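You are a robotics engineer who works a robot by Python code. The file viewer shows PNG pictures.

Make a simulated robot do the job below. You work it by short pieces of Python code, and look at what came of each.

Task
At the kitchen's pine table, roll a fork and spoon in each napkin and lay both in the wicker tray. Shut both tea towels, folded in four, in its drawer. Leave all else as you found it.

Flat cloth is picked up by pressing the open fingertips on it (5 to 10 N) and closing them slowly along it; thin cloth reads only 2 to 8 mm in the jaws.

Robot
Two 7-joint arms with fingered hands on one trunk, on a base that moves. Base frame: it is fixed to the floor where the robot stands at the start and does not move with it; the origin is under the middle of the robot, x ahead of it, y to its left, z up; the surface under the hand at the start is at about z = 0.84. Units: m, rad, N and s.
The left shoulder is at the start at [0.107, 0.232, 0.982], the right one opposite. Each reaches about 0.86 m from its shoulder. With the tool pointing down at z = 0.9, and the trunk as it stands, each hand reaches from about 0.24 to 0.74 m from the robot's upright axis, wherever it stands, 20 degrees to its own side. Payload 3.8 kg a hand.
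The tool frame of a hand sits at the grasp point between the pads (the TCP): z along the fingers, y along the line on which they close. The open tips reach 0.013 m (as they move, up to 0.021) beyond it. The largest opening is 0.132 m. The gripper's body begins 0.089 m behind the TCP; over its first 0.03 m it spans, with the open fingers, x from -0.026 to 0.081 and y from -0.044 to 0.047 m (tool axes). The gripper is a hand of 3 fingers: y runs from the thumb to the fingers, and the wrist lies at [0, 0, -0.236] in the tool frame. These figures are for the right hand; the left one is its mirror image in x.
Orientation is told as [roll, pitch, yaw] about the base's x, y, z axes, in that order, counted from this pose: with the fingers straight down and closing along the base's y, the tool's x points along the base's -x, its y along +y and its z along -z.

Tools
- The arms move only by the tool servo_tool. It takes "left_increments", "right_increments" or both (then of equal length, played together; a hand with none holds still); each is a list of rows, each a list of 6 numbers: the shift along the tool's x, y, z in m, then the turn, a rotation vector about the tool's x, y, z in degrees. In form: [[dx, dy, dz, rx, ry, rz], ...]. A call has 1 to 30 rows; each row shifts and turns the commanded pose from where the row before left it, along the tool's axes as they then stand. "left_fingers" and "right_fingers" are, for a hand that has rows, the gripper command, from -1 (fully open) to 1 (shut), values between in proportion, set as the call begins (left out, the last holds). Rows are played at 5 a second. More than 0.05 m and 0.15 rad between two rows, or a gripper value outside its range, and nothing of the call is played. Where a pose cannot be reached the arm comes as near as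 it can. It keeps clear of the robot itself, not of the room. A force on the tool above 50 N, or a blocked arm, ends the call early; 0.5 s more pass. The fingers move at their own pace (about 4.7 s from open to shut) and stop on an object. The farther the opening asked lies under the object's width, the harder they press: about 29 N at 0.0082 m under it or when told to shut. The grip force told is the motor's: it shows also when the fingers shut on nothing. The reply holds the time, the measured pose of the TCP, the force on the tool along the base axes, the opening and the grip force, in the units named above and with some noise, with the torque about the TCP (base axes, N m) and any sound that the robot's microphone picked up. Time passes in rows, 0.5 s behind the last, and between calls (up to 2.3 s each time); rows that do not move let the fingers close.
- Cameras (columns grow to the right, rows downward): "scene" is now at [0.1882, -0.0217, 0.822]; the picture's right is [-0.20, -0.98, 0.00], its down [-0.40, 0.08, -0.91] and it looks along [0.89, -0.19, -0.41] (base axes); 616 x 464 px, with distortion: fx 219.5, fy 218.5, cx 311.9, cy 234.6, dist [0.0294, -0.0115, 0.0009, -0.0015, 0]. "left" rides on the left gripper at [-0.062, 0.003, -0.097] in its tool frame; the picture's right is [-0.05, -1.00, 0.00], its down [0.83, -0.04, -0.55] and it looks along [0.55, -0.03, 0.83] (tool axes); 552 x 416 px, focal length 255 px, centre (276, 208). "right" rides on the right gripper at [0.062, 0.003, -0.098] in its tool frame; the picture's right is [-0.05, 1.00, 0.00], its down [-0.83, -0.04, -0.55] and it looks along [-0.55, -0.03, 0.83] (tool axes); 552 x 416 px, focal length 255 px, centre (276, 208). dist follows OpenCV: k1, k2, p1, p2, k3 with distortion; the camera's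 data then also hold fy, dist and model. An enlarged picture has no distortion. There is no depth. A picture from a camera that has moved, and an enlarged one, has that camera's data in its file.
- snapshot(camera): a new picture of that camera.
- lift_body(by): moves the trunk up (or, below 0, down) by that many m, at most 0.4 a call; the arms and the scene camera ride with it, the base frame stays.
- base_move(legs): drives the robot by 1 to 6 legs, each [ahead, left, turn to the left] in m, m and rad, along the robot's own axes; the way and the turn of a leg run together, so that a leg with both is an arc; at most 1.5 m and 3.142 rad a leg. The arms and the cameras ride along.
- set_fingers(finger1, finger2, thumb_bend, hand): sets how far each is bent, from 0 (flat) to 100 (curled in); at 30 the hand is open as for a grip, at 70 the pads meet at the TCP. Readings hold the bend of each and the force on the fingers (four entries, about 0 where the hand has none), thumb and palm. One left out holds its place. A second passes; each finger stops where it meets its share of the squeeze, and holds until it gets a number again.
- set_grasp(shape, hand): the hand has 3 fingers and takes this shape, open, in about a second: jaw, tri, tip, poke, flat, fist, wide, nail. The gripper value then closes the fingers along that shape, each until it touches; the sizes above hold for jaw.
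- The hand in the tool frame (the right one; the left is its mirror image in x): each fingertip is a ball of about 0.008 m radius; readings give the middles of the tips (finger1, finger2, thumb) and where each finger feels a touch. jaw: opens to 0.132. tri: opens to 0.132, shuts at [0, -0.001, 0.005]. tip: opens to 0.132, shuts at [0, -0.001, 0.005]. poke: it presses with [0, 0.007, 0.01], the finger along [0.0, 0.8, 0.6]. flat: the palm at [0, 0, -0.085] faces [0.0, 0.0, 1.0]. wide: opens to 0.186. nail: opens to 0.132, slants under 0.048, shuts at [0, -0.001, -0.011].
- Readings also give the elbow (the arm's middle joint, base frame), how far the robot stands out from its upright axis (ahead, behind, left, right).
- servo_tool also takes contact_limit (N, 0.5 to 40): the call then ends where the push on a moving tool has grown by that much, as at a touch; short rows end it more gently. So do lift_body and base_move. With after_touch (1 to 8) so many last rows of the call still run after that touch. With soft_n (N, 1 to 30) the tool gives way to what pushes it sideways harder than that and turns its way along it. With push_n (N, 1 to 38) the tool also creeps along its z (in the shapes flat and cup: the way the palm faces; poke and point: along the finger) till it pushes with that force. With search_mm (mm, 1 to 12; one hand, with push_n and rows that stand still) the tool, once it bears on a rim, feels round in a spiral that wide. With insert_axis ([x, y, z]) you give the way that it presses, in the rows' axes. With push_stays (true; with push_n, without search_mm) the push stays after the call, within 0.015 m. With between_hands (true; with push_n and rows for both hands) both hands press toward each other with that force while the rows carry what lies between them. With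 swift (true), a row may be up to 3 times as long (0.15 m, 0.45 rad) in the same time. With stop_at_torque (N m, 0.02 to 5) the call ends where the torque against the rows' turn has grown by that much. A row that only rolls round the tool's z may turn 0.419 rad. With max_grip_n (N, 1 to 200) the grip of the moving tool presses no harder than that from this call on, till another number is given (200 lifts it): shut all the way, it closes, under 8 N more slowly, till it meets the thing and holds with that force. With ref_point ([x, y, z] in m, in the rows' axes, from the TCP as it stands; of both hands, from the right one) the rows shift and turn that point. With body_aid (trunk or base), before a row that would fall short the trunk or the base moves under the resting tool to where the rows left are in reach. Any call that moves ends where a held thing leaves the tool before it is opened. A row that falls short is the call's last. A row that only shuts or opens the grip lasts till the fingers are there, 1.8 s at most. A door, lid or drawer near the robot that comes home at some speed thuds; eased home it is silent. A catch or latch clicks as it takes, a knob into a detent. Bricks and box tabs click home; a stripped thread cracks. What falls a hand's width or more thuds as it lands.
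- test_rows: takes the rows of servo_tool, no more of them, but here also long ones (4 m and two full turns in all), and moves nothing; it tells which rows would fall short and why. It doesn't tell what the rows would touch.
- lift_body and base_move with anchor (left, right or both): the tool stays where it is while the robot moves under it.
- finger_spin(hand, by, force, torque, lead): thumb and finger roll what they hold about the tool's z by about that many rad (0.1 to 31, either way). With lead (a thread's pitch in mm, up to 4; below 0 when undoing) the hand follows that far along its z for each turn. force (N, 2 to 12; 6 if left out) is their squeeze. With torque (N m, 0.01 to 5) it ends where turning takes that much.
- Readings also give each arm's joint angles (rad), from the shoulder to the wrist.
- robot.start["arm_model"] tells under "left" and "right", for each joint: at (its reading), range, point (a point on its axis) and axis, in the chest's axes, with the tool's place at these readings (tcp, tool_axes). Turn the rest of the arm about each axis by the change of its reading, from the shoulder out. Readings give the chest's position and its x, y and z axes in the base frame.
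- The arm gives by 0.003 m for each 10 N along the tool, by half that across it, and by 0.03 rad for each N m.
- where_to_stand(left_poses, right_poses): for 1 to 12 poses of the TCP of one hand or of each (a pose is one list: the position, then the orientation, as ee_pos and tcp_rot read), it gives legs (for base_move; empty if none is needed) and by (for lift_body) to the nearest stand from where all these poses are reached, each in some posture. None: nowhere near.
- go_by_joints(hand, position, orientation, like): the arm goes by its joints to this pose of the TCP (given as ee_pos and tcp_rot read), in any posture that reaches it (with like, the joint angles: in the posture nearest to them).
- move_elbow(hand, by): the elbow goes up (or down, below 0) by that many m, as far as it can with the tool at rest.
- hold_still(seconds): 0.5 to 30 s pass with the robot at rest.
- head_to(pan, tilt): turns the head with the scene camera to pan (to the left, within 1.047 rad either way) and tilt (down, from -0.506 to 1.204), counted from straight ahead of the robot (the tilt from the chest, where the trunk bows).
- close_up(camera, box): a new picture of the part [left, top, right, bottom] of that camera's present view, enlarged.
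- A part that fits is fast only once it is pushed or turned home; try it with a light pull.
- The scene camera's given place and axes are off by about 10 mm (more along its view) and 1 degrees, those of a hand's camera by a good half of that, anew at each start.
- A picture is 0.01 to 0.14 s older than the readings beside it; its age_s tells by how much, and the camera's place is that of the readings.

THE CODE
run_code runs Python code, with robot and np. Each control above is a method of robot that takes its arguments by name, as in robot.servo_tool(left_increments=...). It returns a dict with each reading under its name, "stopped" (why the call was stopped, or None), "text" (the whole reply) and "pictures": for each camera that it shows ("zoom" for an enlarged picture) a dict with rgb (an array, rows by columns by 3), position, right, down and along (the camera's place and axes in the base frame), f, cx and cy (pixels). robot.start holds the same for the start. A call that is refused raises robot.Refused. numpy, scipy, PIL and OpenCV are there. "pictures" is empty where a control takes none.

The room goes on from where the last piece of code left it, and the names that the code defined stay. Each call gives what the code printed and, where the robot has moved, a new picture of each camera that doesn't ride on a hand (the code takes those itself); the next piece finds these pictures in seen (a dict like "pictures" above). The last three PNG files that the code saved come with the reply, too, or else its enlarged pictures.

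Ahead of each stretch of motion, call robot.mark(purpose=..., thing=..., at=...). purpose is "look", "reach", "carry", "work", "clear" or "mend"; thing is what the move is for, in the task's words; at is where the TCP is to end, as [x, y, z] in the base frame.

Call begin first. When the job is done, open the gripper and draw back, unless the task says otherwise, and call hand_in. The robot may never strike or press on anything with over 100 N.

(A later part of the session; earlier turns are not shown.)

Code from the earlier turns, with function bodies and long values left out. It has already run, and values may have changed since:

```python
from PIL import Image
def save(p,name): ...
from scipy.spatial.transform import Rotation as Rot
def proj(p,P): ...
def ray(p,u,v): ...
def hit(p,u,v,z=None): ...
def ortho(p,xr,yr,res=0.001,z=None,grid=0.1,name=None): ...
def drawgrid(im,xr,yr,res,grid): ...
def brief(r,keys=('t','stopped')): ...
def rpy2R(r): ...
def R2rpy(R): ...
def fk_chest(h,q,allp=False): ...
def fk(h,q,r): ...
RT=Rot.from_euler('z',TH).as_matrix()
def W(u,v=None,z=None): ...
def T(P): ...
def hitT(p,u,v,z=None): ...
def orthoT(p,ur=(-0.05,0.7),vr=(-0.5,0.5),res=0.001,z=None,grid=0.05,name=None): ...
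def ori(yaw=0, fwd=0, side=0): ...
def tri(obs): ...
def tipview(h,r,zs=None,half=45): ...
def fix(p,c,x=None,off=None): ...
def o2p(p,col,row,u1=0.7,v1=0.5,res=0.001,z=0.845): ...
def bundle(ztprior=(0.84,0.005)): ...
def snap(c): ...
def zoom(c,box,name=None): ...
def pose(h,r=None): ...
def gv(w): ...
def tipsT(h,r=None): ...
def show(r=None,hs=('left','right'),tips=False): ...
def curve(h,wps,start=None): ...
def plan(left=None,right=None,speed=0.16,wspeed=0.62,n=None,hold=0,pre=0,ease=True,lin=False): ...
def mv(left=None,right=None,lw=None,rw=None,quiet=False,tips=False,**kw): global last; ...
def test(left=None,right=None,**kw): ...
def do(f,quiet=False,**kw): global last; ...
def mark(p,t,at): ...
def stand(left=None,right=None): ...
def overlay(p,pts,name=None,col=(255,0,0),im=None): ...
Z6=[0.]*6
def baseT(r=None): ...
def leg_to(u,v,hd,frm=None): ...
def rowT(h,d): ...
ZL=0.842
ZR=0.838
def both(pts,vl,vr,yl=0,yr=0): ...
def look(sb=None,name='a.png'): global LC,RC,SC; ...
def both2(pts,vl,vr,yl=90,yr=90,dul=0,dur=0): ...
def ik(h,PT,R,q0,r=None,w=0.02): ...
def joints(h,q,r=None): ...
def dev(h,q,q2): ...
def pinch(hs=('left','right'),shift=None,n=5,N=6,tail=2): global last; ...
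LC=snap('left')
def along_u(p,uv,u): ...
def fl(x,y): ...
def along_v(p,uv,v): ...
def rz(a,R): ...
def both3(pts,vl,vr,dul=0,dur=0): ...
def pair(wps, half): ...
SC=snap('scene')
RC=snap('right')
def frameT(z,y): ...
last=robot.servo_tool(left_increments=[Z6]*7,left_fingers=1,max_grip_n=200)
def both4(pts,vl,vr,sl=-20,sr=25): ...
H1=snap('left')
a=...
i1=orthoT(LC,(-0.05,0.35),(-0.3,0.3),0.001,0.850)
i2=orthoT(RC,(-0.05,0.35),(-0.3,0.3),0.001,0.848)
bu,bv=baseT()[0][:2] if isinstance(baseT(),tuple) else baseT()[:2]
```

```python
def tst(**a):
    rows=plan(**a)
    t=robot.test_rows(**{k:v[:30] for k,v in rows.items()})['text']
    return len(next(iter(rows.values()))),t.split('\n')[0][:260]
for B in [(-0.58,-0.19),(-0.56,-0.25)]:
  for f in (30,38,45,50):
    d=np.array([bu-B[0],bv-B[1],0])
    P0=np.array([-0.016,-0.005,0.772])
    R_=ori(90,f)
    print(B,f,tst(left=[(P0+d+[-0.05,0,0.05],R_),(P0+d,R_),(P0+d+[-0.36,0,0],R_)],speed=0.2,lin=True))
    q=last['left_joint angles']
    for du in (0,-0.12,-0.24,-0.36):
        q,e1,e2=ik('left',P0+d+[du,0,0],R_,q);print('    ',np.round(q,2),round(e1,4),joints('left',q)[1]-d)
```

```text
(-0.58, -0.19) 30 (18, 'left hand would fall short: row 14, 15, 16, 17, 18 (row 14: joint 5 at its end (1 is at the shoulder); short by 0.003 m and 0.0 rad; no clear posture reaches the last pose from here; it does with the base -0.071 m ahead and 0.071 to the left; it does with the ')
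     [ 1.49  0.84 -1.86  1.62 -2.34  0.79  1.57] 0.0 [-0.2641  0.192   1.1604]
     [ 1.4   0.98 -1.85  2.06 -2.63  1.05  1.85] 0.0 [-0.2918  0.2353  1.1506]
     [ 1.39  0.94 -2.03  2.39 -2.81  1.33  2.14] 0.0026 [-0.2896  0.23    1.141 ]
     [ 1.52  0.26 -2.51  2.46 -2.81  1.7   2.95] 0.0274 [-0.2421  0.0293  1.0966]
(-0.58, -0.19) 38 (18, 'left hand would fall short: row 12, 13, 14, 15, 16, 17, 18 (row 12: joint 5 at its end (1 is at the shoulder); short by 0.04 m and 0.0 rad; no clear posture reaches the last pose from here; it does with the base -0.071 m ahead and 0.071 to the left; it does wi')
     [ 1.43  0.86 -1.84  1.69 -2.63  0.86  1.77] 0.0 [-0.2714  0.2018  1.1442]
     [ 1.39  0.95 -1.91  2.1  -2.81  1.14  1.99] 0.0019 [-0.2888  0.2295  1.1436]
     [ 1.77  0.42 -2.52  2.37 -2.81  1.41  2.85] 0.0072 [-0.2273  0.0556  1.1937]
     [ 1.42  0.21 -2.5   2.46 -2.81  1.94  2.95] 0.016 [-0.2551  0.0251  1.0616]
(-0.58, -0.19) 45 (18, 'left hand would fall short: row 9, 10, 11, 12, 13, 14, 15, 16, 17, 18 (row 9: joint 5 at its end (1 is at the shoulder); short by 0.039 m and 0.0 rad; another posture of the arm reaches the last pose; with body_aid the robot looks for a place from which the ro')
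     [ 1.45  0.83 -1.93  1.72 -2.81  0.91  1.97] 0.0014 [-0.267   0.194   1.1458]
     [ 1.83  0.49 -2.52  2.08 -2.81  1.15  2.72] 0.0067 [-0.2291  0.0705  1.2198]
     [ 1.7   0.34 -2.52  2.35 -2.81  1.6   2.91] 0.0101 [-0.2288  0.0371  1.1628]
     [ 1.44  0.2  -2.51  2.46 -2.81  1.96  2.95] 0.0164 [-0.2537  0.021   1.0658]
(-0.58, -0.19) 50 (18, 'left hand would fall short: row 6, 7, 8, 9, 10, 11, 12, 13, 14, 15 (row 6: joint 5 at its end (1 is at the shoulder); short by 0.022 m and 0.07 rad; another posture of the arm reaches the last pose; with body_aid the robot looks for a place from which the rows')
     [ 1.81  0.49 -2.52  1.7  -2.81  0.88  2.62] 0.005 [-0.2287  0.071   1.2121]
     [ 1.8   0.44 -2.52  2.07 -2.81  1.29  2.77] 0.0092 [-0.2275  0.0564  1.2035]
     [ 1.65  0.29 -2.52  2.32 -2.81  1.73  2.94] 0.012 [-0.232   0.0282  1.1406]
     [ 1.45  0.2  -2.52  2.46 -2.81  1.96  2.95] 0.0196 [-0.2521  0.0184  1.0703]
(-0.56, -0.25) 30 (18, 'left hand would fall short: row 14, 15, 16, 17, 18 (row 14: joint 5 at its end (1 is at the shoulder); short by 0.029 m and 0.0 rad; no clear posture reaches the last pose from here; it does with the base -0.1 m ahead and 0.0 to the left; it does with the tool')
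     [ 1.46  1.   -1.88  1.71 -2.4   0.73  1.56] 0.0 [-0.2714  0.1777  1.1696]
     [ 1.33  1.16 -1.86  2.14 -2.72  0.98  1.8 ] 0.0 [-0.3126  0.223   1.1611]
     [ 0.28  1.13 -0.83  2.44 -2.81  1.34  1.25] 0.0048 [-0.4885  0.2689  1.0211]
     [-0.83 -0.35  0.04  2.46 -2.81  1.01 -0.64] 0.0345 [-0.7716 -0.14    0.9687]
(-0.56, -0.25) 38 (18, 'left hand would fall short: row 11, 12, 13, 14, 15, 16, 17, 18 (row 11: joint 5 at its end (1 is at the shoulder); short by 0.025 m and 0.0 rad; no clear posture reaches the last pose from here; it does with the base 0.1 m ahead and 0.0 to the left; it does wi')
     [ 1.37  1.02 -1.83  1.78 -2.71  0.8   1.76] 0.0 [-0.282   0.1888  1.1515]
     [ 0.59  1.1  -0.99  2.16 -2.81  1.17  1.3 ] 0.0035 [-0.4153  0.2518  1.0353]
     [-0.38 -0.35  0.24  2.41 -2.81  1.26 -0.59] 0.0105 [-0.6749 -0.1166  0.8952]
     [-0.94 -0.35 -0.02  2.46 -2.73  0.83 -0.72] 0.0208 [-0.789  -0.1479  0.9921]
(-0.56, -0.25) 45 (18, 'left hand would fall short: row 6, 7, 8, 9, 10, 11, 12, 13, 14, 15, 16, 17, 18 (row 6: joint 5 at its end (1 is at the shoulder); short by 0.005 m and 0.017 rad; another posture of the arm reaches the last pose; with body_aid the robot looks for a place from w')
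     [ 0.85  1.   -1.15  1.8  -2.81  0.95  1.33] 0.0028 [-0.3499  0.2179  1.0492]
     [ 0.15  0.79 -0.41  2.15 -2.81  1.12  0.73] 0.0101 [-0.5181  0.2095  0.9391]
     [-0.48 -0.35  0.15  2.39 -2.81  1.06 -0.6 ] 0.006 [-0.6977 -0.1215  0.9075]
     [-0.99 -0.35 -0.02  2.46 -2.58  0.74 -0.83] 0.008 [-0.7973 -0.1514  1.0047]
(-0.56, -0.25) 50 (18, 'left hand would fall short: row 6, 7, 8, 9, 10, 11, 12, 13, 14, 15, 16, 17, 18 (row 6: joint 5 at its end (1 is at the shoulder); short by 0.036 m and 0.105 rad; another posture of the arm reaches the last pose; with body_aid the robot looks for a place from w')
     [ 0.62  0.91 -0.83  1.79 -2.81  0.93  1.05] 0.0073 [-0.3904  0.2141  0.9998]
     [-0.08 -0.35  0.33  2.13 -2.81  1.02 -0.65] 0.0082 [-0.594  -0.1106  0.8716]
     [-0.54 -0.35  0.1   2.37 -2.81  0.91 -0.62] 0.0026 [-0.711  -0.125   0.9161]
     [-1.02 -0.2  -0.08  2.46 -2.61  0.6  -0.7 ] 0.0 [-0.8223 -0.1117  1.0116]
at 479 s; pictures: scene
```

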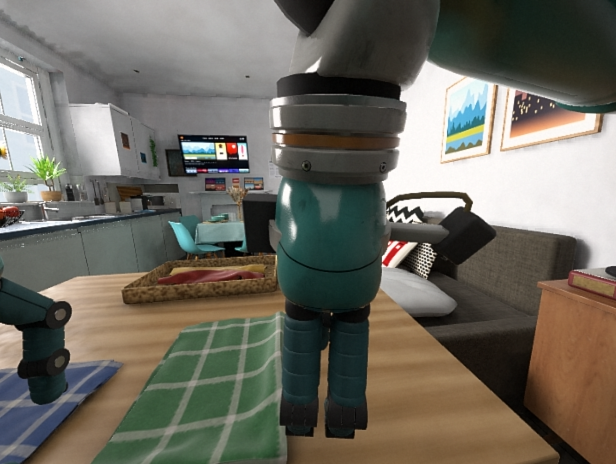

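```python
def hR(f,s): return ori(90,f)@Rot.from_euler('y',s,degrees=True).as_matrix()
print((RT.T@hR(50,30))[:,2])
for B in [(-0.58,-0.19),(-0.58,-0.13),(-0.62,-0.13)]:
  for f,s in ((45,20),(45,30),(55,30),(45,38)):
    d=np.array([bu-B[0],bv-B[1],0])
    P0=np.array([-0.016,-0.005,0.772])
    R_=hR(f,s)
    print(B,f,s,tst(left=[(P0+d+[-0.05,0,0.05],R_),(P0+d,R_),(P0+d+[-0.36,0,0],R_)],speed=0.2,lin=True))
    q=last['left_joint angles']
    for du in (0,-0.18,-0.36):
        q,e1,e2=ik('left',P0+d+[du,0,0],R_,q);print('    ',np.round(q,2),round(e1,4),joints('left',q)[1]-d)
```

```text
[ 0.6634 -0.5    -0.5567]
(-0.58, -0.19) 45 20 (18, 'every row is in reach')
     [ 0.99  1.01 -1.36  1.67 -2.81  0.47  1.44] 0.0 [-0.3485  0.2713  1.0719]
     [-0.01  0.74 -0.44  2.21 -2.81  0.84  0.64] 0.0001 [-0.5899  0.2583  0.9278]
     [-0.74  0.45 -0.27  2.46 -2.77  0.65  0.06] 0.0012 [-0.8143  0.1629  0.9825]
(-0.58, -0.19) 45 30 (19, 'every row is in reach')
     [ 1.01  1.04 -1.42  1.57 -2.68  0.16  1.33] 0.0 [-0.3498  0.2767  1.0808]
     [ 0.2   1.1  -0.76  2.13 -2.81  0.46  1.01] 0.0 [-0.5272  0.3268  1.0116]
     [-0.59  0.89 -0.41  2.41 -2.81  0.39  0.48] 0.0 [-0.7427  0.2838  1.0219]
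(-0.58, -0.19) 55 30 (20, 'every row is in reach')
     [ 0.7   0.96 -1.04  1.58 -2.81  0.18  1.1 ] 0.0 [-0.3987  0.2782  1.0158]
     [-0.03  0.9  -0.54  2.1  -2.81  0.37  0.67] 0.0 [-0.5902  0.2941  0.9627]
     [-0.67  0.8  -0.4   2.32 -2.81  0.17  0.27] 0.0 [-0.7704  0.2595  1.0183]
(-0.58, -0.19) 45 38 (20, 'every row is in reach')
     [ 1.12  1.04 -1.62  1.46 -2.42 -0.13  1.16] 0.0 [-0.3339  0.2693  1.0992]
     [ 0.34  1.21 -0.95  2.05 -2.81  0.18  1.12] 0.0 [-0.499   0.3397  1.0466]
     [-0.47  1.11 -0.53  2.33 -2.81  0.17  0.65] 0.0 [-0.6876  0.3286  1.0509]
(-0.58, -0.13) 45 20 (18, 'left hand would fall short: row 13, 14 (row 13: joint 5 at its end (1 is at the shoulder); short by 0.038 m and 0.0 rad; another posture of the arm reaches the last pose; with body_aid the robot looks for a place from which the rows are in reach)')
     [ 0.96  0.87 -1.27  1.67 -2.81  0.61  1.38] 0.0001 [-0.3365  0.3     1.0408]
     [-0.15 -0.02 -0.13  2.19 -2.81  1.12 -0.13] 0.002 [-0.6432  0.0997  0.8602]
     [-0.81  0.06 -0.34  2.46 -2.81  0.79 -0.29] 0.0 [-0.8289  0.0938  0.9688]
(-0.58, -0.13) 45 30 (19, 'every row is in reach')
     [ 1.03  0.93 -1.41  1.59 -2.81  0.29  1.47] 0.0 [-0.3306  0.3095  1.0652]
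     [ 0.17  0.85 -0.69  2.15 -2.81  0.67  0.84] 0.0001 [-0.5354  0.3381  0.9477]
     [-0.6   0.58 -0.46  2.43 -2.81  0.6   0.22] 0.0 [-0.774   0.2636  0.9679]
(-0.58, -0.13) 55 30 (20, 'every row is in reach')
     [ 0.67  0.81 -0.95  1.6  -2.81  0.33  1.  ] 0.0 [-0.3941  0.3049  0.981 ]
     [-0.04  0.63 -0.5   2.12 -2.81  0.55  0.45] 0.0 [-0.6041  0.29    0.908 ]
     [-0.66  0.56 -0.47  2.35 -2.81  0.33  0.06] 0.0 [-0.7921  0.254   0.9783]
(-0.58, -0.13) 45 38 (20, 'every row is in reach')
     [ 1.05  0.94 -1.46  1.5  -2.54  0.04  1.22] 0.0 [-0.3295  0.3106  1.0694]
     [ 0.33  1.04 -0.91  2.09 -2.81  0.38  1.04] 0.0 [-0.4938  0.3708  0.9976]
     [-0.44  0.87 -0.58  2.38 -2.81  0.39  0.49] 0.0 [-0.71    0.3421  0.9923]
(-0.62, -0.13) 45 20 (19, 'left hand would fall short: row 15, 16 (row 15: joint 5 at its end (1 is at the shoulder); short by 0.038 m and 0.0 rad; another posture of the arm reaches the last pose; with body_aid the robot looks for a place from which the rows are in reach)')
     [ 1.18  0.84 -1.53  1.5  -2.81  0.47  1.6 ] 0.0 [-0.3358  0.2743  1.0825]
     [ 0.02  0.23 -0.25  2.09 -2.81  1.06  0.18] 0.0015 [-0.6261  0.1761  0.8592]
     [-0.68 -0.04 -0.28  2.43 -2.81  0.93 -0.32] 0.0 [-0.832   0.0717  0.9355]
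(-0.62, -0.13) 45 30 (19, 'every row is in reach')
     [ 1.13  0.86 -1.49  1.42 -2.64  0.19  1.37] 0.0 [-0.347   0.2858  1.0747]
     [ 0.37  0.92 -0.83  2.06 -2.81  0.61  1.  ] 0.0 [-0.5201  0.3461  0.9714]
     [-0.44  0.6  -0.46  2.4  -2.81  0.67  0.33] 0.0 [-0.7697  0.2766  0.9435]
(-0.62, -0.13) 55 30 (20, 'every row is in reach')
     [ 0.83  0.79 -1.1   1.43 -2.81  0.24  1.12] 0.0 [-0.395   0.2904  1.0049]
     [ 0.1   0.68 -0.56  2.03 -2.81  0.53  0.57] 0.0 [-0.5953  0.3007  0.914 ]
     [-0.53  0.55 -0.45  2.32 -2.81  0.42  0.13] 0.0 [-0.7982  0.2576  0.9507]
(-0.62, -0.13) 45 38 (20, 'every row is in reach')
     [ 1.21  0.86 -1.66  1.31 -2.41 -0.09  1.23] 0.0 [-0.3365  0.2794  1.0895]
     [ 0.52  1.05 -1.03  1.98 -2.81  0.33  1.15] 0.0 [-0.4899  0.3661  1.0142]
     [-0.28  0.91 -0.62  2.34 -2.81  0.43  0.61] 0.0 [-0.7045  0.3525  0.9795]
at 479 s; pictures: scene
```

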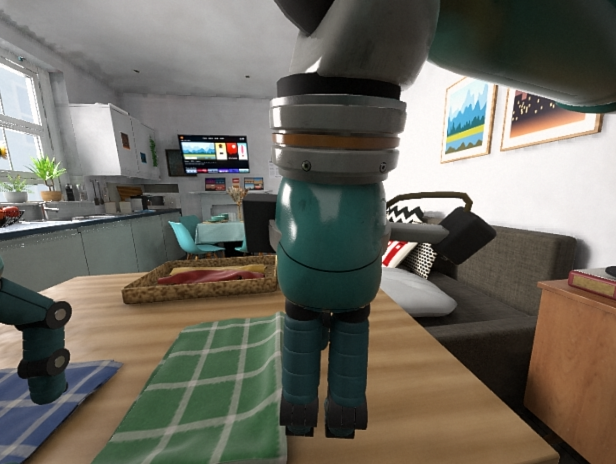

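```python
print('start stand',T([0,0,0]))
mark('reach','drawer',[-0.016,-0.005,0.772])
do('base_move',legs=[leg_to(-0.58,-0.15,0)],contact_limit=None) if False else do('base_move',legs=[leg_to(-0.58,-0.15,0)])
do('head_to',pan=0.15,tilt=0.55,quiet=True)
look([100,120,520,440])
```

```text
start stand [-0.2573 -0.0928  0.    ]
t 481.1 stopped: None | base [-0.5796 -0.1553] 0.6 chest z 1.1793
  left [-0.224   0.0017  0.9416] z [ 0.31 -0.   -0.95] yaw 90.0 F [ 0.4 -0.2  0.1] w 0.0346 g 0.1 q [ 1.84  1.14 -1.73  2.45 -1.92  1.21  1.77]
  right [-0.2138 -0.1988  0.9483] z [ 0.26  0.01 -0.96] yaw 79.7 F [-0.1 -0.3 -0.2] w 0.0344 g 0.0 q [ 1.52  0.74 -1.24  2.22  1.25 -1.63 -1.2 ]
at 482 s; pictures: scene, a.png, c.png
```

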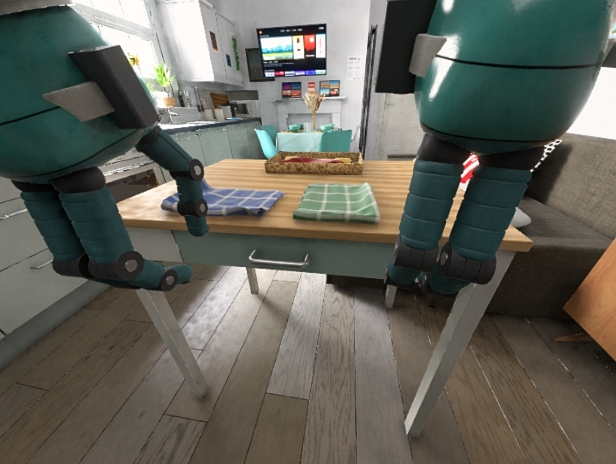

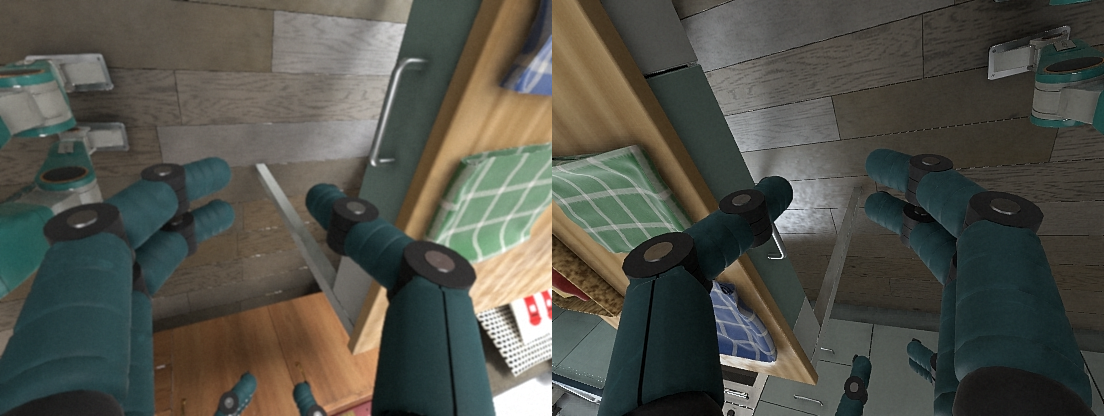

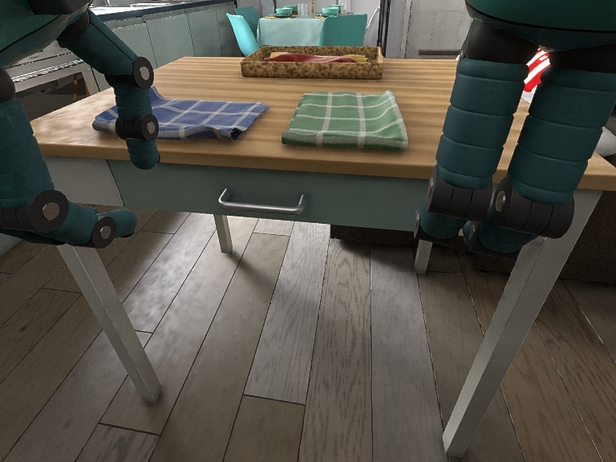

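```python
for uv in [(400,68),(387,113),(374,160)]: print('bar L',along_u(LC,uv,-0.0225))
for uv in [(250,259),(278,262),(305,264)]: print('bar S',along_u(SC,uv,-0.0225))
print(tri([(SC,249,259),(LC,402,63)]),tri([(SC,305,264),(LC,373,163)]))
print('posts',tri([(SC,254,251),(LC,425,65)]),tri([(SC,307,255),(LC,394,161)]))
for uv in [(410,0),(385,90),(360,190)]: print('face bottom',along_u(LC,uv,0.015))
print('front edge R',along_u(RC,(146,64),0.015),along_u(RC,(94,78),0.015),along_u(SC,(184,263),0.015))
print('edge top',along_u(LC,(499,0),0.0),along_u(LC,(482,0),0.0))
```

```text
bar L [-0.0225  0.0445  0.7729]
bar L [-0.0225 -0.0037  0.7725]
bar L [-0.0225 -0.0645  0.773 ]
bar S [-0.0225  0.0499  0.7656]
bar S [-0.0225 -0.0112  0.7638]
bar S [-0.0225 -0.0686  0.7645]
(array([-0.022 ,  0.0502,  0.7687]), [array([ 0.7, -1.3]), array([-2.5, -1.3])]) (array([-0.0217, -0.0697,  0.7676]), [array([ 0.5, -1.4]), array([-1.9, -1.1])])
posts (array([0.0067, 0.0497, 0.7711]), [array([ 0.9, -1.9]), array([-3.8, -1.7])]) (array([ 0.0109, -0.0685,  0.7682]), [array([ 0.7, -1.9]), array([-2.9, -1.5])])
face bottom [0.015  0.1105 0.7151]
face bottom [0.015  0.0122 0.7133]
face bottom [ 0.015  -0.1469  0.7172]
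front edge R [ 0.015  -0.2651  0.7159] [ 0.015  -0.2642  0.8026] [0.015  0.2488 0.705 ]
edge top [0.     0.1002 0.8374] [0.     0.1013 0.8221]
at 482 s; pictures: none, as the robot has not moved
```

```python
Rh=hR(60,28);zh=(RT.T@Rh)[:,2];Pb=np.array([-0.022,-0.008,0.772])
Pg=Pb+0.005*zh
print(tst(left=[(Pg-0.045*zh,Rh),(Pg,Rh),(Pg+[-0.36,0,0],Rh)],speed=0.2,lin=True))
mark('reach','drawer',Pg)
mv(left=[([-0.13,0.02,0.86],hR(42,17)),(Pg-0.045*zh,Rh)],lw=0.034,tips=True)
look([100,120,520,440])
im=overlay(LC,[W(Pb+[0,dv,0]) for dv in (-0.06,-0.03,0,0.03,0.058)],'b.png')
```

```text
(20, 'every row is in reach')
t 485.1 stopped: None | base [-0.5798 -0.1553] 0.6 chest z 1.1797
  left [-0.0521  0.011   0.7905] z [ 0.77 -0.47 -0.44] yaw 90.5 F [-0.  -0.2  0.4] w 0.0346 g 0.0 q [ 0.4   0.81 -0.7   1.78 -2.86  0.37  0.82]
    tips [[-0.0556, 0.019, 0.7634], [-0.0666, -0.0022, 0.7698], [-0.036, 0.0095, 0.8119]] [0.0, 0.0, 0.1, 0.0, 0.0, 0.0]
   ["left joints allow a turn about the tool's z of: [3.84, -3.491]"]
at 485 s; pictures: scene, a.png, c.png, b.png
```

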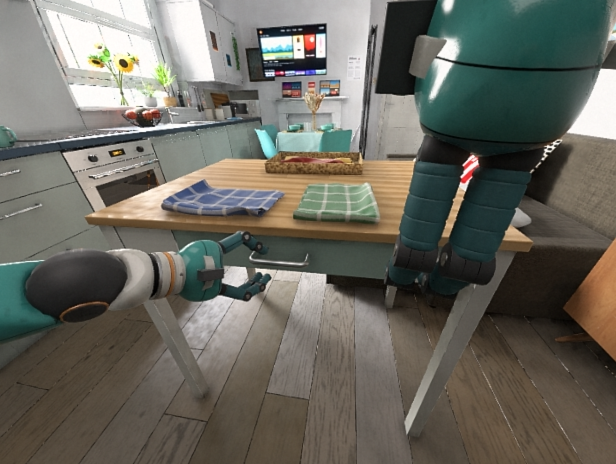

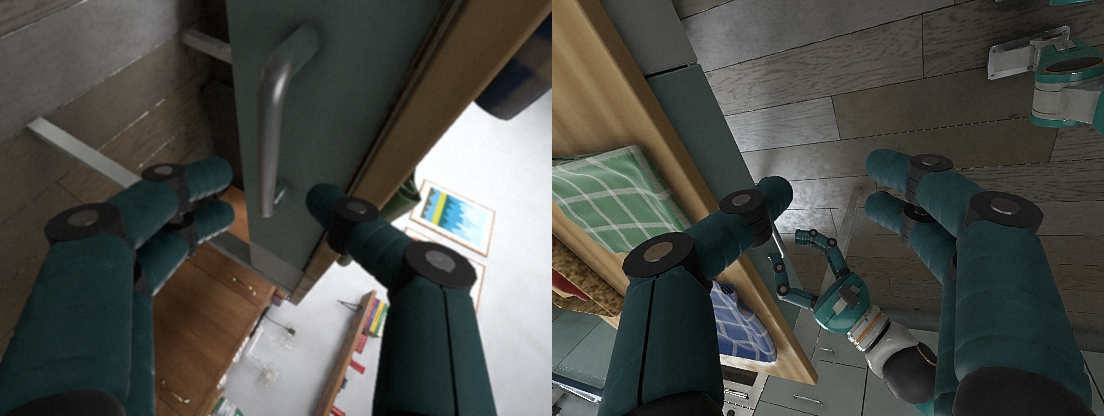

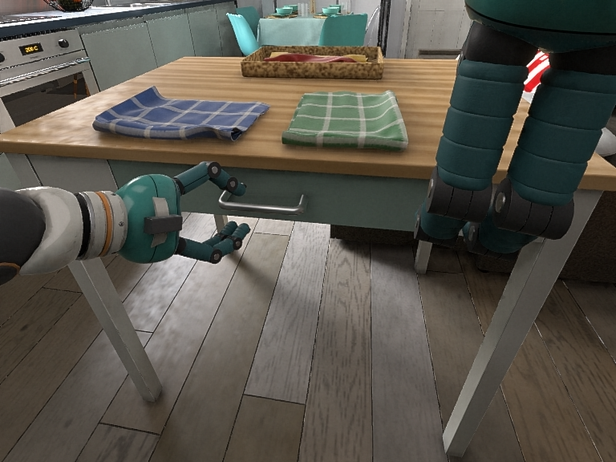

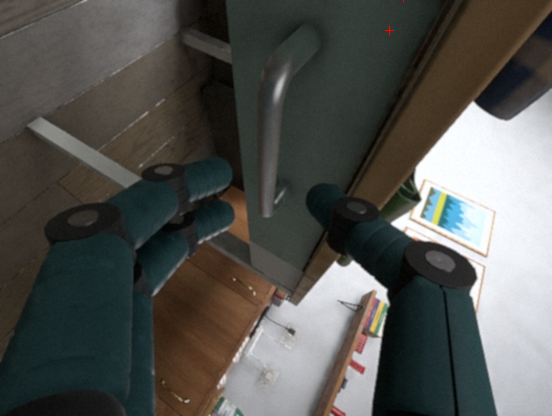

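```python
print([np.round(proj(LC,W(Pb+[0,dv,0]))) for dv in (-0.06,0,0.05)])
mv(left=[(Pg,Rh)],speed=0.06,contact_limit=8,tips=True)
if not last['stopped']:
    last=robot.servo_tool(left_increments=[Z6]*6,left_fingers=1,max_grip_n=25);show(hs=['left'],tips=True)
look([200,200,360,320])
```

```text
[array([267., 214.]), array([268., 168.]), array([271.,  94.])]
t 487.5 stopped: None | base [-0.5798 -0.1553] 0.6 chest z 1.1793
  left [-0.0188 -0.0106  0.7695] z [ 0.76 -0.47 -0.44] yaw 89.7 F [-0.4 -0.6  0.3] w 0.0346 g 0.1 q [ 0.46  0.67 -0.66  1.6  -2.7   0.35  0.56]
    tips [[-0.0224, -0.0024, 0.7425], [-0.0334, -0.0236, 0.7488], [-0.0028, -0.0123, 0.7908]] [0.1, 0.0, 0.0, 0.0, 0.0, 0.0]
   ["left joints allow a turn about the tool's z of: [3.84, -2.967]"]
t 490.6 stopped: None | base [-0.5798 -0.1553] 0.6 chest z 1.1792
  left [-0.0166 -0.0114  0.7687] z [ 0.76 -0.47 -0.44] yaw 89.6 F [ 5.3 -1.5  0.2] w 0.0059 g 25.5 q [ 0.46  0.67 -0.66  1.6  -2.69  0.35  0.56]
    tips [[-0.0103, -0.0021, 0.7621], [-0.0246, -0.0241, 0.7591], [-0.0105, -0.0132, 0.7748]] [7.7, 11.9, 0.1, 0.0, 18.7, 0.0]
   ["left joints allow a turn about the tool's z of: [3.84, -2.967]"]
at 491 s; pictures: scene, a.png, c.png
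```

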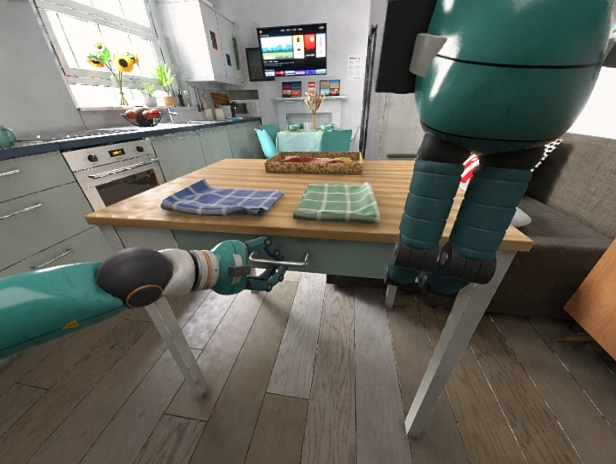

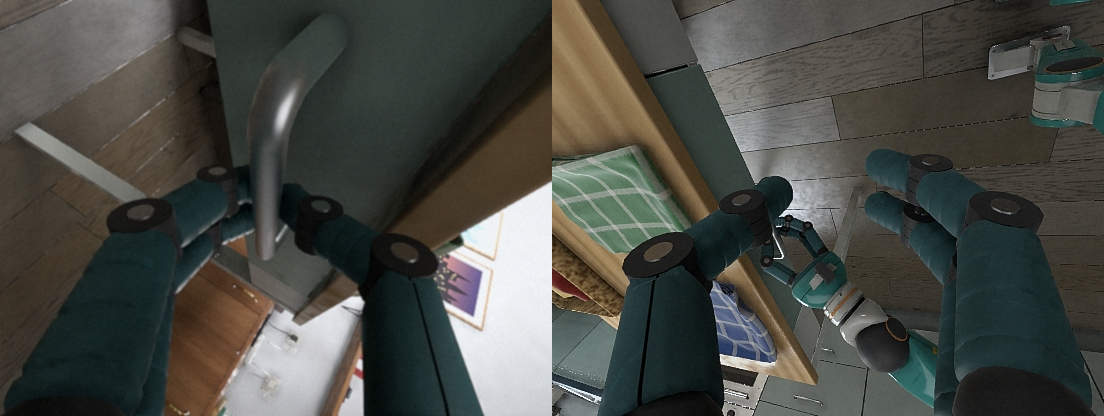

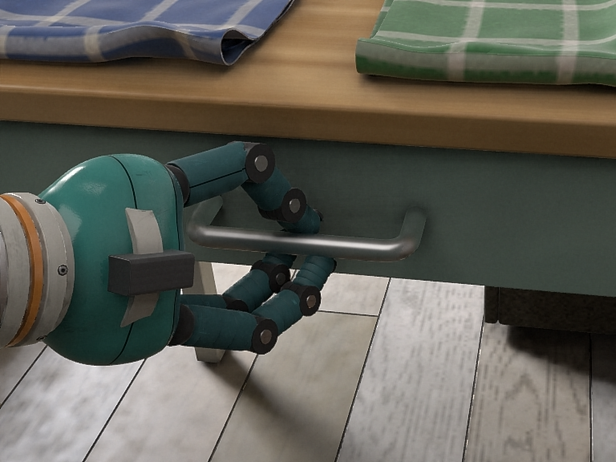

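```python
P,_=pose('left')
mark('work','drawer',P+[-0.33,0,0])
mv(left=[P+[-0.21,0,0]],speed=0.08,soft_n=6,tips=True)
look([100,150,520,464])
```

```text
t 494.2 stopped: None | base [-0.5798 -0.1553] 0.6 chest z 1.1792
  left [-0.2252 -0.0098  0.7682] z [ 0.76 -0.47 -0.44] yaw 89.5 F [7.9 0.7 0.1] w 0.0059 g 24.9 q [-0.21  0.59 -0.45  2.14 -2.88  0.42  0.34]
    tips [[-0.2188, -0.0005, 0.7616], [-0.2331, -0.0226, 0.7586], [-0.219, -0.0116, 0.7744]] [8.8, 11.8, 0.0, 0.1, 19.2, 0.1]
   ["left joints allow a turn about the tool's z of: [3.316, -2.094]"]
at 494 s; pictures: scene, a.png, c.png
```

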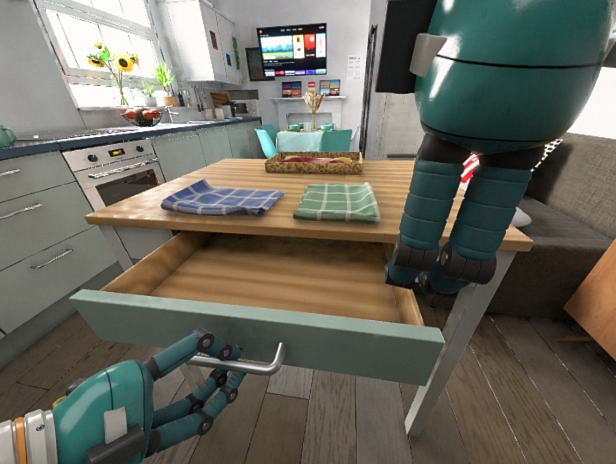

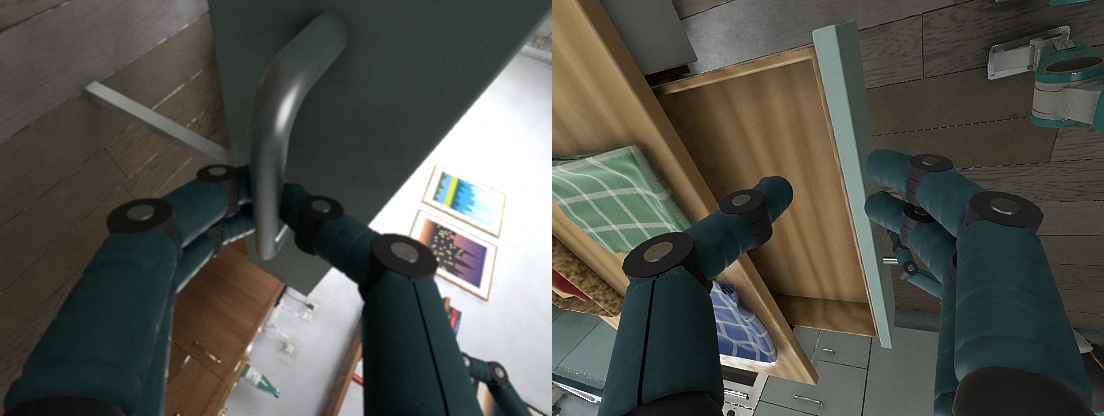

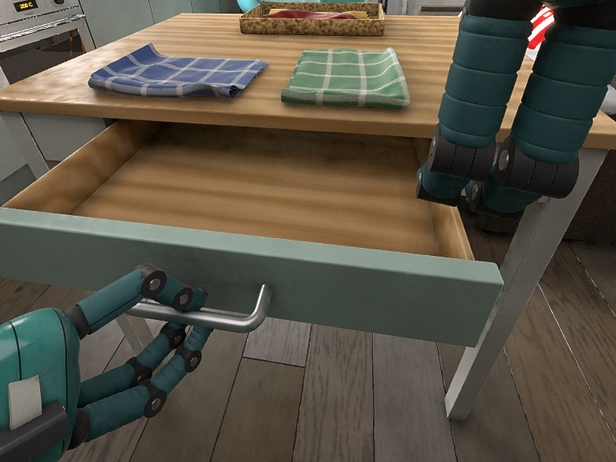

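```python
ZS=zoom('scene',[100,150,520,464])
for uv in [(153,141),(280,150),(405,160),(75,214),(435,256)]: print(uv,hitT(ZS,*uv,z=0.735),hitT(ZS,*uv,z=0.725))
P,_=pose('left')
mv(left=[P+[-0.125,0,0]],speed=0.06,ease=False,contact_limit=8,tips=True)
look([60,150,520,464])
```

```text
(153, 141) [0.0561 0.2065 0.735 ] [0.0697 0.2176 0.725 ]
(280, 150) [ 0.0591 -0.0212  0.735 ] [ 0.0727 -0.0174  0.725 ]
(405, 160) [ 0.0586 -0.2236  0.735 ] [ 0.0723 -0.2262  0.725 ]
(75, 214) [-0.1172  0.2122  0.735 ] [-0.1092  0.2235  0.725 ]
(435, 256) [-0.1171 -0.2394  0.735 ] [-0.1091 -0.2426  0.725 ]
t 499.8 stopped: None | base [-0.5798 -0.1553] 0.6 chest z 1.1781
  left [-0.3507 -0.0098  0.768 ] z [ 0.76 -0.47 -0.44] yaw 89.3 F [ 7.8  3.3 -1.2] w 0.0059 g 25.3 q [-0.64  0.51 -0.41  2.28 -2.63  0.26 -0.17]
    tips [[-0.3443, -0.0005, 0.7614], [-0.3587, -0.0225, 0.7584], [-0.3446, -0.0116, 0.7742]] [9.7, 12.5, 0.0, 0.0, 19.2, 0.0]
   ["left joints allow a turn about the tool's z of: [2.967, -2.443]"]
at 500 s; pictures: scene, a.png, c.png
```

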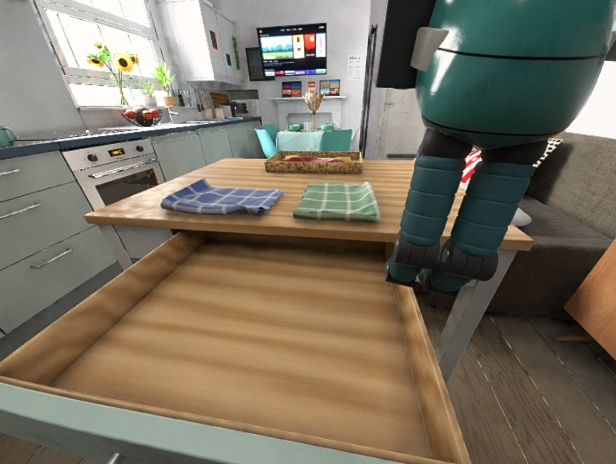

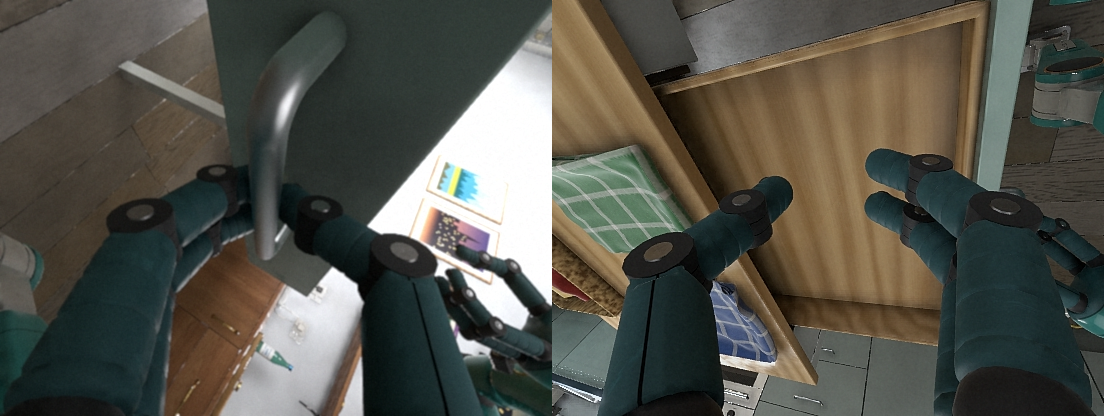

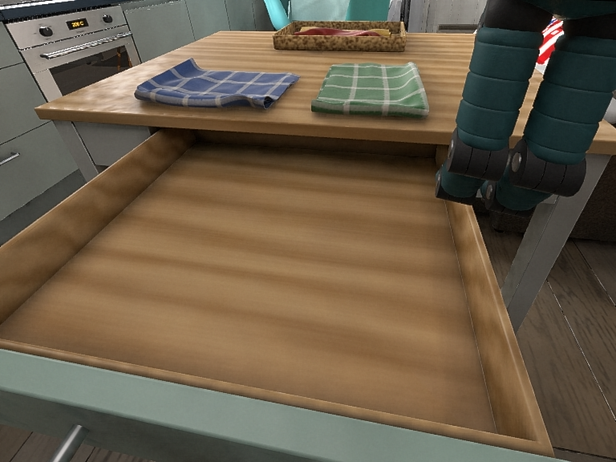

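```python
ZS=zoom('scene',[60,150,520,464]);ZR_=zoom('right',[280,0,480,150],'b.png')
# inner floor corner, near right / wall top corner
print('top inner corner',tri([(ZS,533,441),(RC,423,14)]))
print('floor corner',tri([(ZS,497,432),(RC,412,22)]))
for z in (0.72,0.728,0.735):
    print(z,[np.round(hitT(ZS,*uv,z=z),3) for uv in [(192,146),(100,230),(0,322),(497,430),(465,280),(435,158),(300,148)]])
    print('   R',[np.round(hitT(RC,*uv,z=z),3) for uv in [(412,22),(300,52),(130,98),(228,296),(385,311)]])
print('rim',[np.round(hitT(RC,*uv,z=0.797),3) for uv in [(423,14),(300,44),(112,96),(238,325),(385,340),(412,150)]])
print('front top',[np.round(hitT(RC,*uv,z=0.808),3) for uv in [(436,30),(421,180),(462,30),(450,150)]])
```

```text
top inner corner (array([-0.2952, -0.2461,  0.7924]), [array([0.4, 0.4]), array([-0.3,  0.3])])
floor corner (array([-0.2891, -0.238 ,  0.7659]), [array([6.9, 7.1]), array([-4.5,  6.1])])
0.72 [array([0.082, 0.23 , 0.72 ]), array([-0.136,  0.238,  0.72 ]), array([-0.261,  0.241,  0.72 ]), array([-0.271, -0.25 ,  0.72 ]), array([-0.141, -0.252,  0.72 ]), array([ 0.104, -0.248,  0.72 ]), array([0.103, 0.011, 0.72 ])]
   R [array([-0.299, -0.239,  0.72 ]), array([-0.189, -0.237,  0.72 ]), array([ 0.064, -0.231,  0.72 ]), array([0.077, 0.235, 0.72 ]), array([-0.28 ,  0.236,  0.72 ])]
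0.728 [array([0.07 , 0.221, 0.728]), array([-0.142,  0.229,  0.728]), array([-0.263,  0.232,  0.728]), array([-0.274, -0.248,  0.728]), array([-0.147, -0.249,  0.728]), array([ 0.092, -0.246,  0.728]), array([0.092, 0.007, 0.728])]
   R [array([-0.298, -0.239,  0.728]), array([-0.191, -0.237,  0.728]), array([ 0.056, -0.232,  0.728]), array([0.069, 0.223, 0.728]), array([-0.279,  0.224,  0.728])]
0.735 [array([0.061, 0.213, 0.735]), array([-0.147,  0.22 ,  0.735]), array([-0.266,  0.224,  0.735]), array([-0.276, -0.245,  0.735]), array([-0.152, -0.247,  0.735]), array([ 0.082, -0.243,  0.735]), array([0.082, 0.004, 0.735])]
   R [array([-0.297, -0.24 ,  0.735]), array([-0.192, -0.238,  0.735]), array([ 0.049, -0.232,  0.735]), array([0.062, 0.212, 0.735]), array([-0.279,  0.213,  0.735])]
rim [array([-0.295, -0.247,  0.797]), array([-0.205, -0.247,  0.797]), array([ 0.011, -0.244,  0.797]), array([0.012, 0.219, 0.797]), array([-0.274,  0.203,  0.797]), array([-0.294, -0.143,  0.797])]
front top [array([-0.301, -0.236,  0.808]), array([-0.302, -0.116,  0.808]), array([-0.317, -0.232,  0.808]), array([-0.322, -0.145,  0.808])]
at 500 s; pictures: b.png
```

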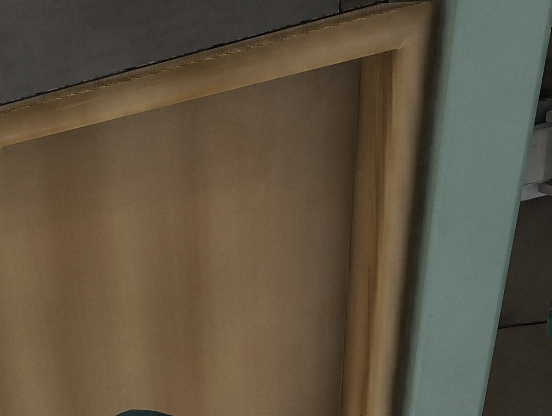

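```python
P,Rc=pose('left')
w=[(P-0.034*zh,Rc),([-0.375,0.025,0.85],hR(48,25)),([-0.30,0.015,0.90],hR(25,12)),([-0.20,-0.02,0.93],ori(90,8))]
print(tst(left=w))
mark('clear','drawer',w[-1][0])
last=robot.servo_tool(left_increments=[Z6]*5,left_fingers=gv(0.034),max_grip_n=200);show(hs=['left'],tips=True)
mv(left=w,speed=0.13)
look()
```

```text
(13, 'left hand would fall short: row 4, 5, 6, 7, 8, 9, 10, 11, 12, 13 (row 4: joint 4 at its end (1 is at the shoulder); short by 0.028 m and 0.07 rad; another posture of the arm reaches the last pose; with body_aid the robot looks for a place from which the rows a')
t 502.2 stopped: None | base [-0.5798 -0.1553] 0.6 chest z 1.1782
  left [-0.351  -0.0101  0.7681] z [ 0.76 -0.47 -0.44] yaw 89.3 F [-0.2 -0.1  0.3] w 0.0348 g 0.0 q [-0.64  0.51 -0.41  2.28 -2.63  0.26 -0.17]
    tips [[-0.3547, -0.0022, 0.742], [-0.3638, -0.0231, 0.7472], [-0.3345, -0.0116, 0.7886]] [0.0, 0.0, 0.0, 0.1, 0.0, 0.1]
   ["left joints allow a turn about the tool's z of: [2.967, -2.443]"]
t 503.5 stopped: None | base [-0.5798 -0.1553] 0.6 chest z 1.1783
  left [-0.3801  0.017   0.8154] z [ 0.72 -0.45 -0.52] yaw 89.8 F [ 0.1 -0.4  0.3] w 0.0348 g 0.1 q [-0.83  0.44 -0.22  2.51 -2.42  0.51 -0.34]
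   ['left hand out of reach, approached as far as the arm can: row 4 (row 4: joint 4 at its end (1 is at the shoulder); short by 0.014 m and 0.035 rad)', "left joints allow a turn about the tool's z of: [2.967, -1.745]"]
at 503 s; pictures: scene, a.png
```

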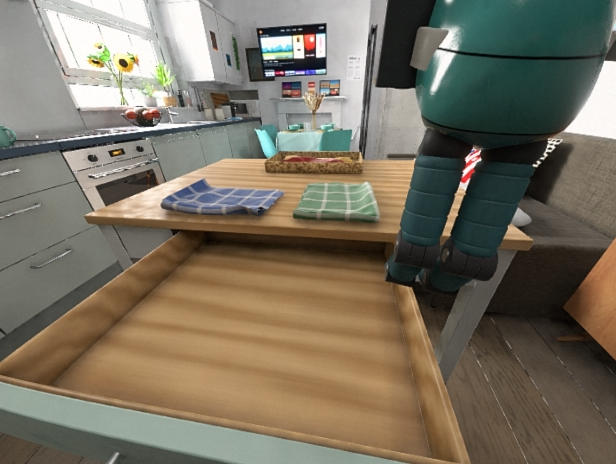

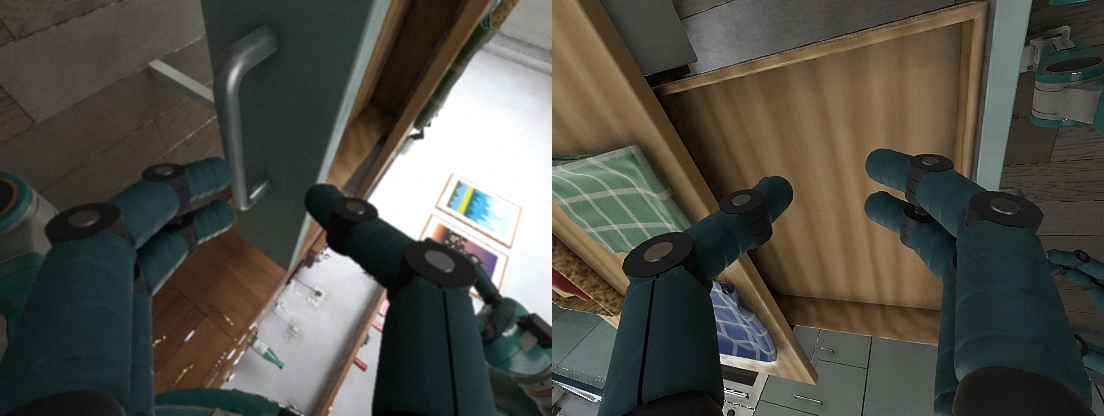

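```python
Pend=[-0.03,-0.05,0.92]
cands={
'A':[([-0.36,0.02,0.875],hR(76,30)),([-0.27,0.0,0.89],hR(68,35)),([-0.15,-0.03,0.91],hR(40,25)),(Pend,ori(90,10))],
'B':[([-0.365,0.05,0.87],hR(70,45)),([-0.27,0.03,0.88],hR(45,45)),([-0.15,-0.02,0.90],hR(15,25)),(Pend,ori(90,5))],
'C':[([-0.36,0.03,0.872],hR(72,38)),([-0.25,0.0,0.885],hR(55,38)),([-0.13,-0.03,0.90],hR(22,22)),(Pend,ori(90,5))],
}
for k,w in cands.items():
    print(k,tst(left=w,speed=0.15))
    q=last['left_joint angles']
    for P,R_ in w:
        q,e1,e2=ik('left',P,R_,q);print('    ',np.round(q,2),round(e1,4),joints('left',q)[1:3].round(3).tolist())
```

```text
A (18, 'every row is in reach')
     [-0.88  0.21 -0.07  2.45 -1.54  0.56 -1.39] 0.0001 [[-0.848, 0.124, 0.998], [-0.559, 0.138, 0.925]]
     [-0.46  0.15  0.02  2.46 -2.08  0.88 -0.65] 0.0031 [[-0.741, 0.13, 0.9], [-0.448, 0.138, 0.957]]
     [ 0.3   0.03 -0.    2.34 -2.73  1.72  0.15] 0.0 [[-0.495, 0.093, 0.859], [-0.288, 0.07, 1.074]]
     [ 1.11  0.36 -0.46  1.46 -2.46  1.96  0.75] 0.0 [[-0.273, 0.13, 1.025], [-0.071, -0.05, 1.153]]
B (19, 'every row is in reach')
     [-0.73  0.33  0.18  2.36 -1.38  0.91 -1.21] 0.0 [[-0.815, 0.177, 0.973], [-0.522, 0.217, 0.927]]
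     [-0.24  0.43  0.17  2.4  -1.89  1.22 -0.15] 0.0 [[-0.668, 0.228, 0.898], [-0.388, 0.197, 0.998]]
     [ 0.57  0.4  -0.12  2.09 -2.28  1.89  0.66] 0.0 [[-0.403, 0.193, 0.913], [-0.205, 0.08, 1.107]]
     [ 1.17  0.38 -0.5   1.36 -2.35  1.96  0.75] 0.0 [[-0.263, 0.129, 1.044], [-0.051, -0.05, 1.155]]
C (18, 'every row is in reach')
     [-0.8   0.31  0.04  2.43 -1.5   0.69 -1.23] 0.0 [[-0.831, 0.165, 0.986], [-0.537, 0.175, 0.93]]
     [-0.26  0.27  0.04  2.46 -2.19  1.11 -0.22] 0.0016 [[-0.678, 0.176, 0.881], [-0.401, 0.147, 0.989]]
     [ 0.55  0.23 -0.08  2.11 -2.54  1.92  0.5 ] 0.0 [[-0.41, 0.144, 0.896], [-0.212, 0.059, 1.103]]
     [ 1.17  0.38 -0.5   1.36 -2.35  1.96  0.75] 0.0 [[-0.263, 0.129, 1.044], [-0.051, -0.05, 1.155]]
at 503 s; pictures: scene
```

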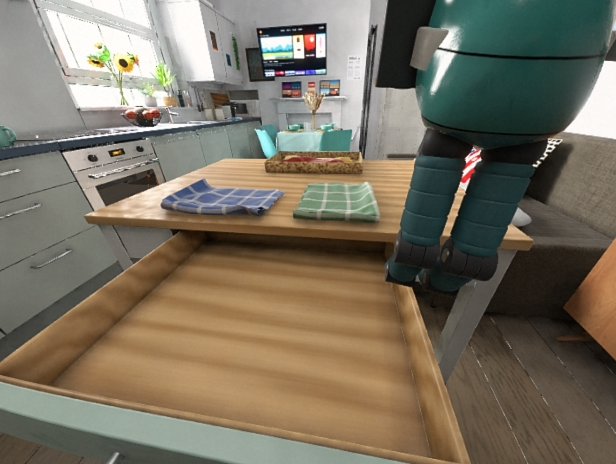

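```python
for uv in [(48,240),(45,205),(20,178),(30,330)]:
    print(uv,[np.round(along_v(LC,uv,v),3) for v in (-0.02,-0.08,-0.25)])
wl=cands['B'][:3]+[([-0.01,-0.062,0.905],ori(90,5))]
wr=[([-0.20,-0.205,0.945],ori(82,14)),([-0.16,-0.205,0.94],ori(85,12)),([-0.10,-0.20,0.925],ori(88,8)),([-0.01,-0.186,0.901],ori(90,5))]
r_=tst(left=wl,right=wr,speed=0.15);print(r_)
if 'every row' in r_[1]:
    mark('reach','green tea towel',[0.071,-0.065,0.86])
    mv(left=wl,right=wr,lw=0.05,rw=0.05,speed=0.15)
    look()
```

```text
(48, 240) [array([-0.458, -0.02 ,  0.72 ]), array([-0.47 , -0.08 ,  0.664]), array([-0.507, -0.25 ,  0.505])]
(45, 205) [array([-0.446, -0.02 ,  0.698]), array([-0.455, -0.08 ,  0.632]), array([-0.477, -0.25 ,  0.446])]
(20, 178) [array([-0.445, -0.02 ,  0.668]), array([-0.453, -0.08 ,  0.589]), array([-0.474, -0.25 ,  0.365])]
(30, 330) [array([-0.487, -0.02 ,  0.757]), array([-0.513, -0.08 ,  0.716]), array([-0.586, -0.25 ,  0.601])]
(19, 'every row is in reach')
t 507.8 stopped: None | base [-0.5798 -0.1553] 0.6 chest z 1.1779
  left [-0.0094 -0.0612  0.9052] z [ 0.09  0.   -1.  ] yaw 90.2 F [ 0.1 -0.3  0.1] w 0.0509 g 0.0 q [ 1.33  0.49 -0.83  1.23 -2.07  1.71  0.84]
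  right [-0.01   -0.1854  0.9008] z [ 0.09 -0.   -1.  ] yaw 89.9 F [-0.3 -0.2 -0.3] w 0.0496 g 0.1 q [ 1.56  0.47 -1.24  1.13  1.39 -1.48 -2.17]
   ["left joints allow a turn about the tool's z of: [3.84, -2.443]", "right joints allow a turn about the tool's z of: [5.236, -0.698]"]
at 508 s; pictures: scene, a.png
```

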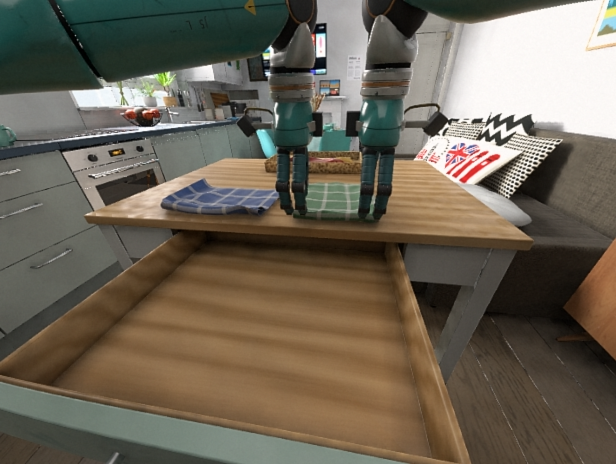

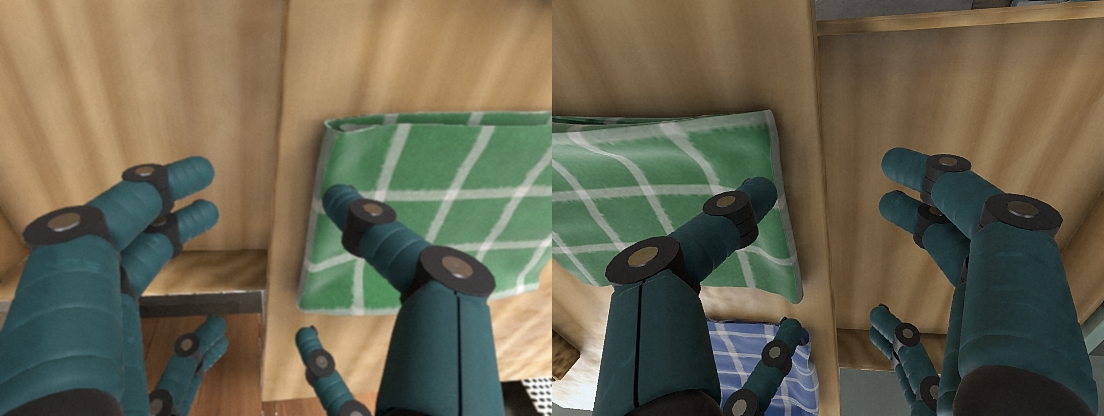

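```python
for uv in [(323,122),(316,170),(305,250),(299,312),(551,113),(400,124)]: print('L',np.round(hitT(LC,*uv,z=0.851),3))
for uv in [(219,110),(232,170),(245,250),(251,300),(5,118)]: print('R',np.round(hitT(RC,*uv,z=0.847),3))
c=dict(left=[([0.071,-0.064,ZL+0.03],ori(90,0))],right=[([0.071,-0.184,ZR+0.03],ori(90,0))])
print(tst(**c))
do('lift_body',by=-0.09,anchor='both')
print(joints('left',last['left_joint angles'])[0],joints('right',last['right_joint angles'])[0],last['stands out'])
print(tst(**c))
```

```text
L [ 0.027 -0.038  0.851]
L [ 0.027 -0.069  0.851]
L [ 0.028 -0.141  0.851]
L [ 0.032 -0.226  0.851]
L [ 0.176 -0.028  0.851]
L [ 0.076 -0.038  0.851]
R [ 0.028 -0.211  0.847]
R [ 0.026 -0.172  0.847]
R [ 0.026 -0.097  0.847]
R [ 0.028 -0.03   0.847]
R [ 0.173 -0.211  0.847]
(5, 'left hand would fall short: row 4, 5 (row 4: the arm is stretched; short by 0.007 m and 0.0 rad; the last pose is in reach with the trunk moved by -0.15 m; with body_aid the robot looks for a place from which the rows are in reach)')
t 509.8 stopped: None | base [-0.5798 -0.1553] 0.6 chest z 1.0845
  left [-0.009  -0.06    0.9075] z [ 0.1  0.  -1. ] yaw 90.3 F [-0.1 -0.1 -0.1] w 0.0509 g 0.0 q [ 1.64  0.64 -0.66  1.52 -2.    2.    1.01]
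  right [-0.0095 -0.1856  0.903 ] z [ 0.09 -0.   -1.  ] yaw 89.9 F [ 0.   0.  -0.2] w 0.0496 g 0.1 q [ 1.91  0.69 -1.11  1.44  1.45 -1.69 -1.98]
[-0.4965  0.0846  1.0858] [-0.4922 -0.3867  1.0909] [0.64, 0.28, 0.38, 0.36]
(5, 'every row is in reach')
at 510 s; pictures: scene
```

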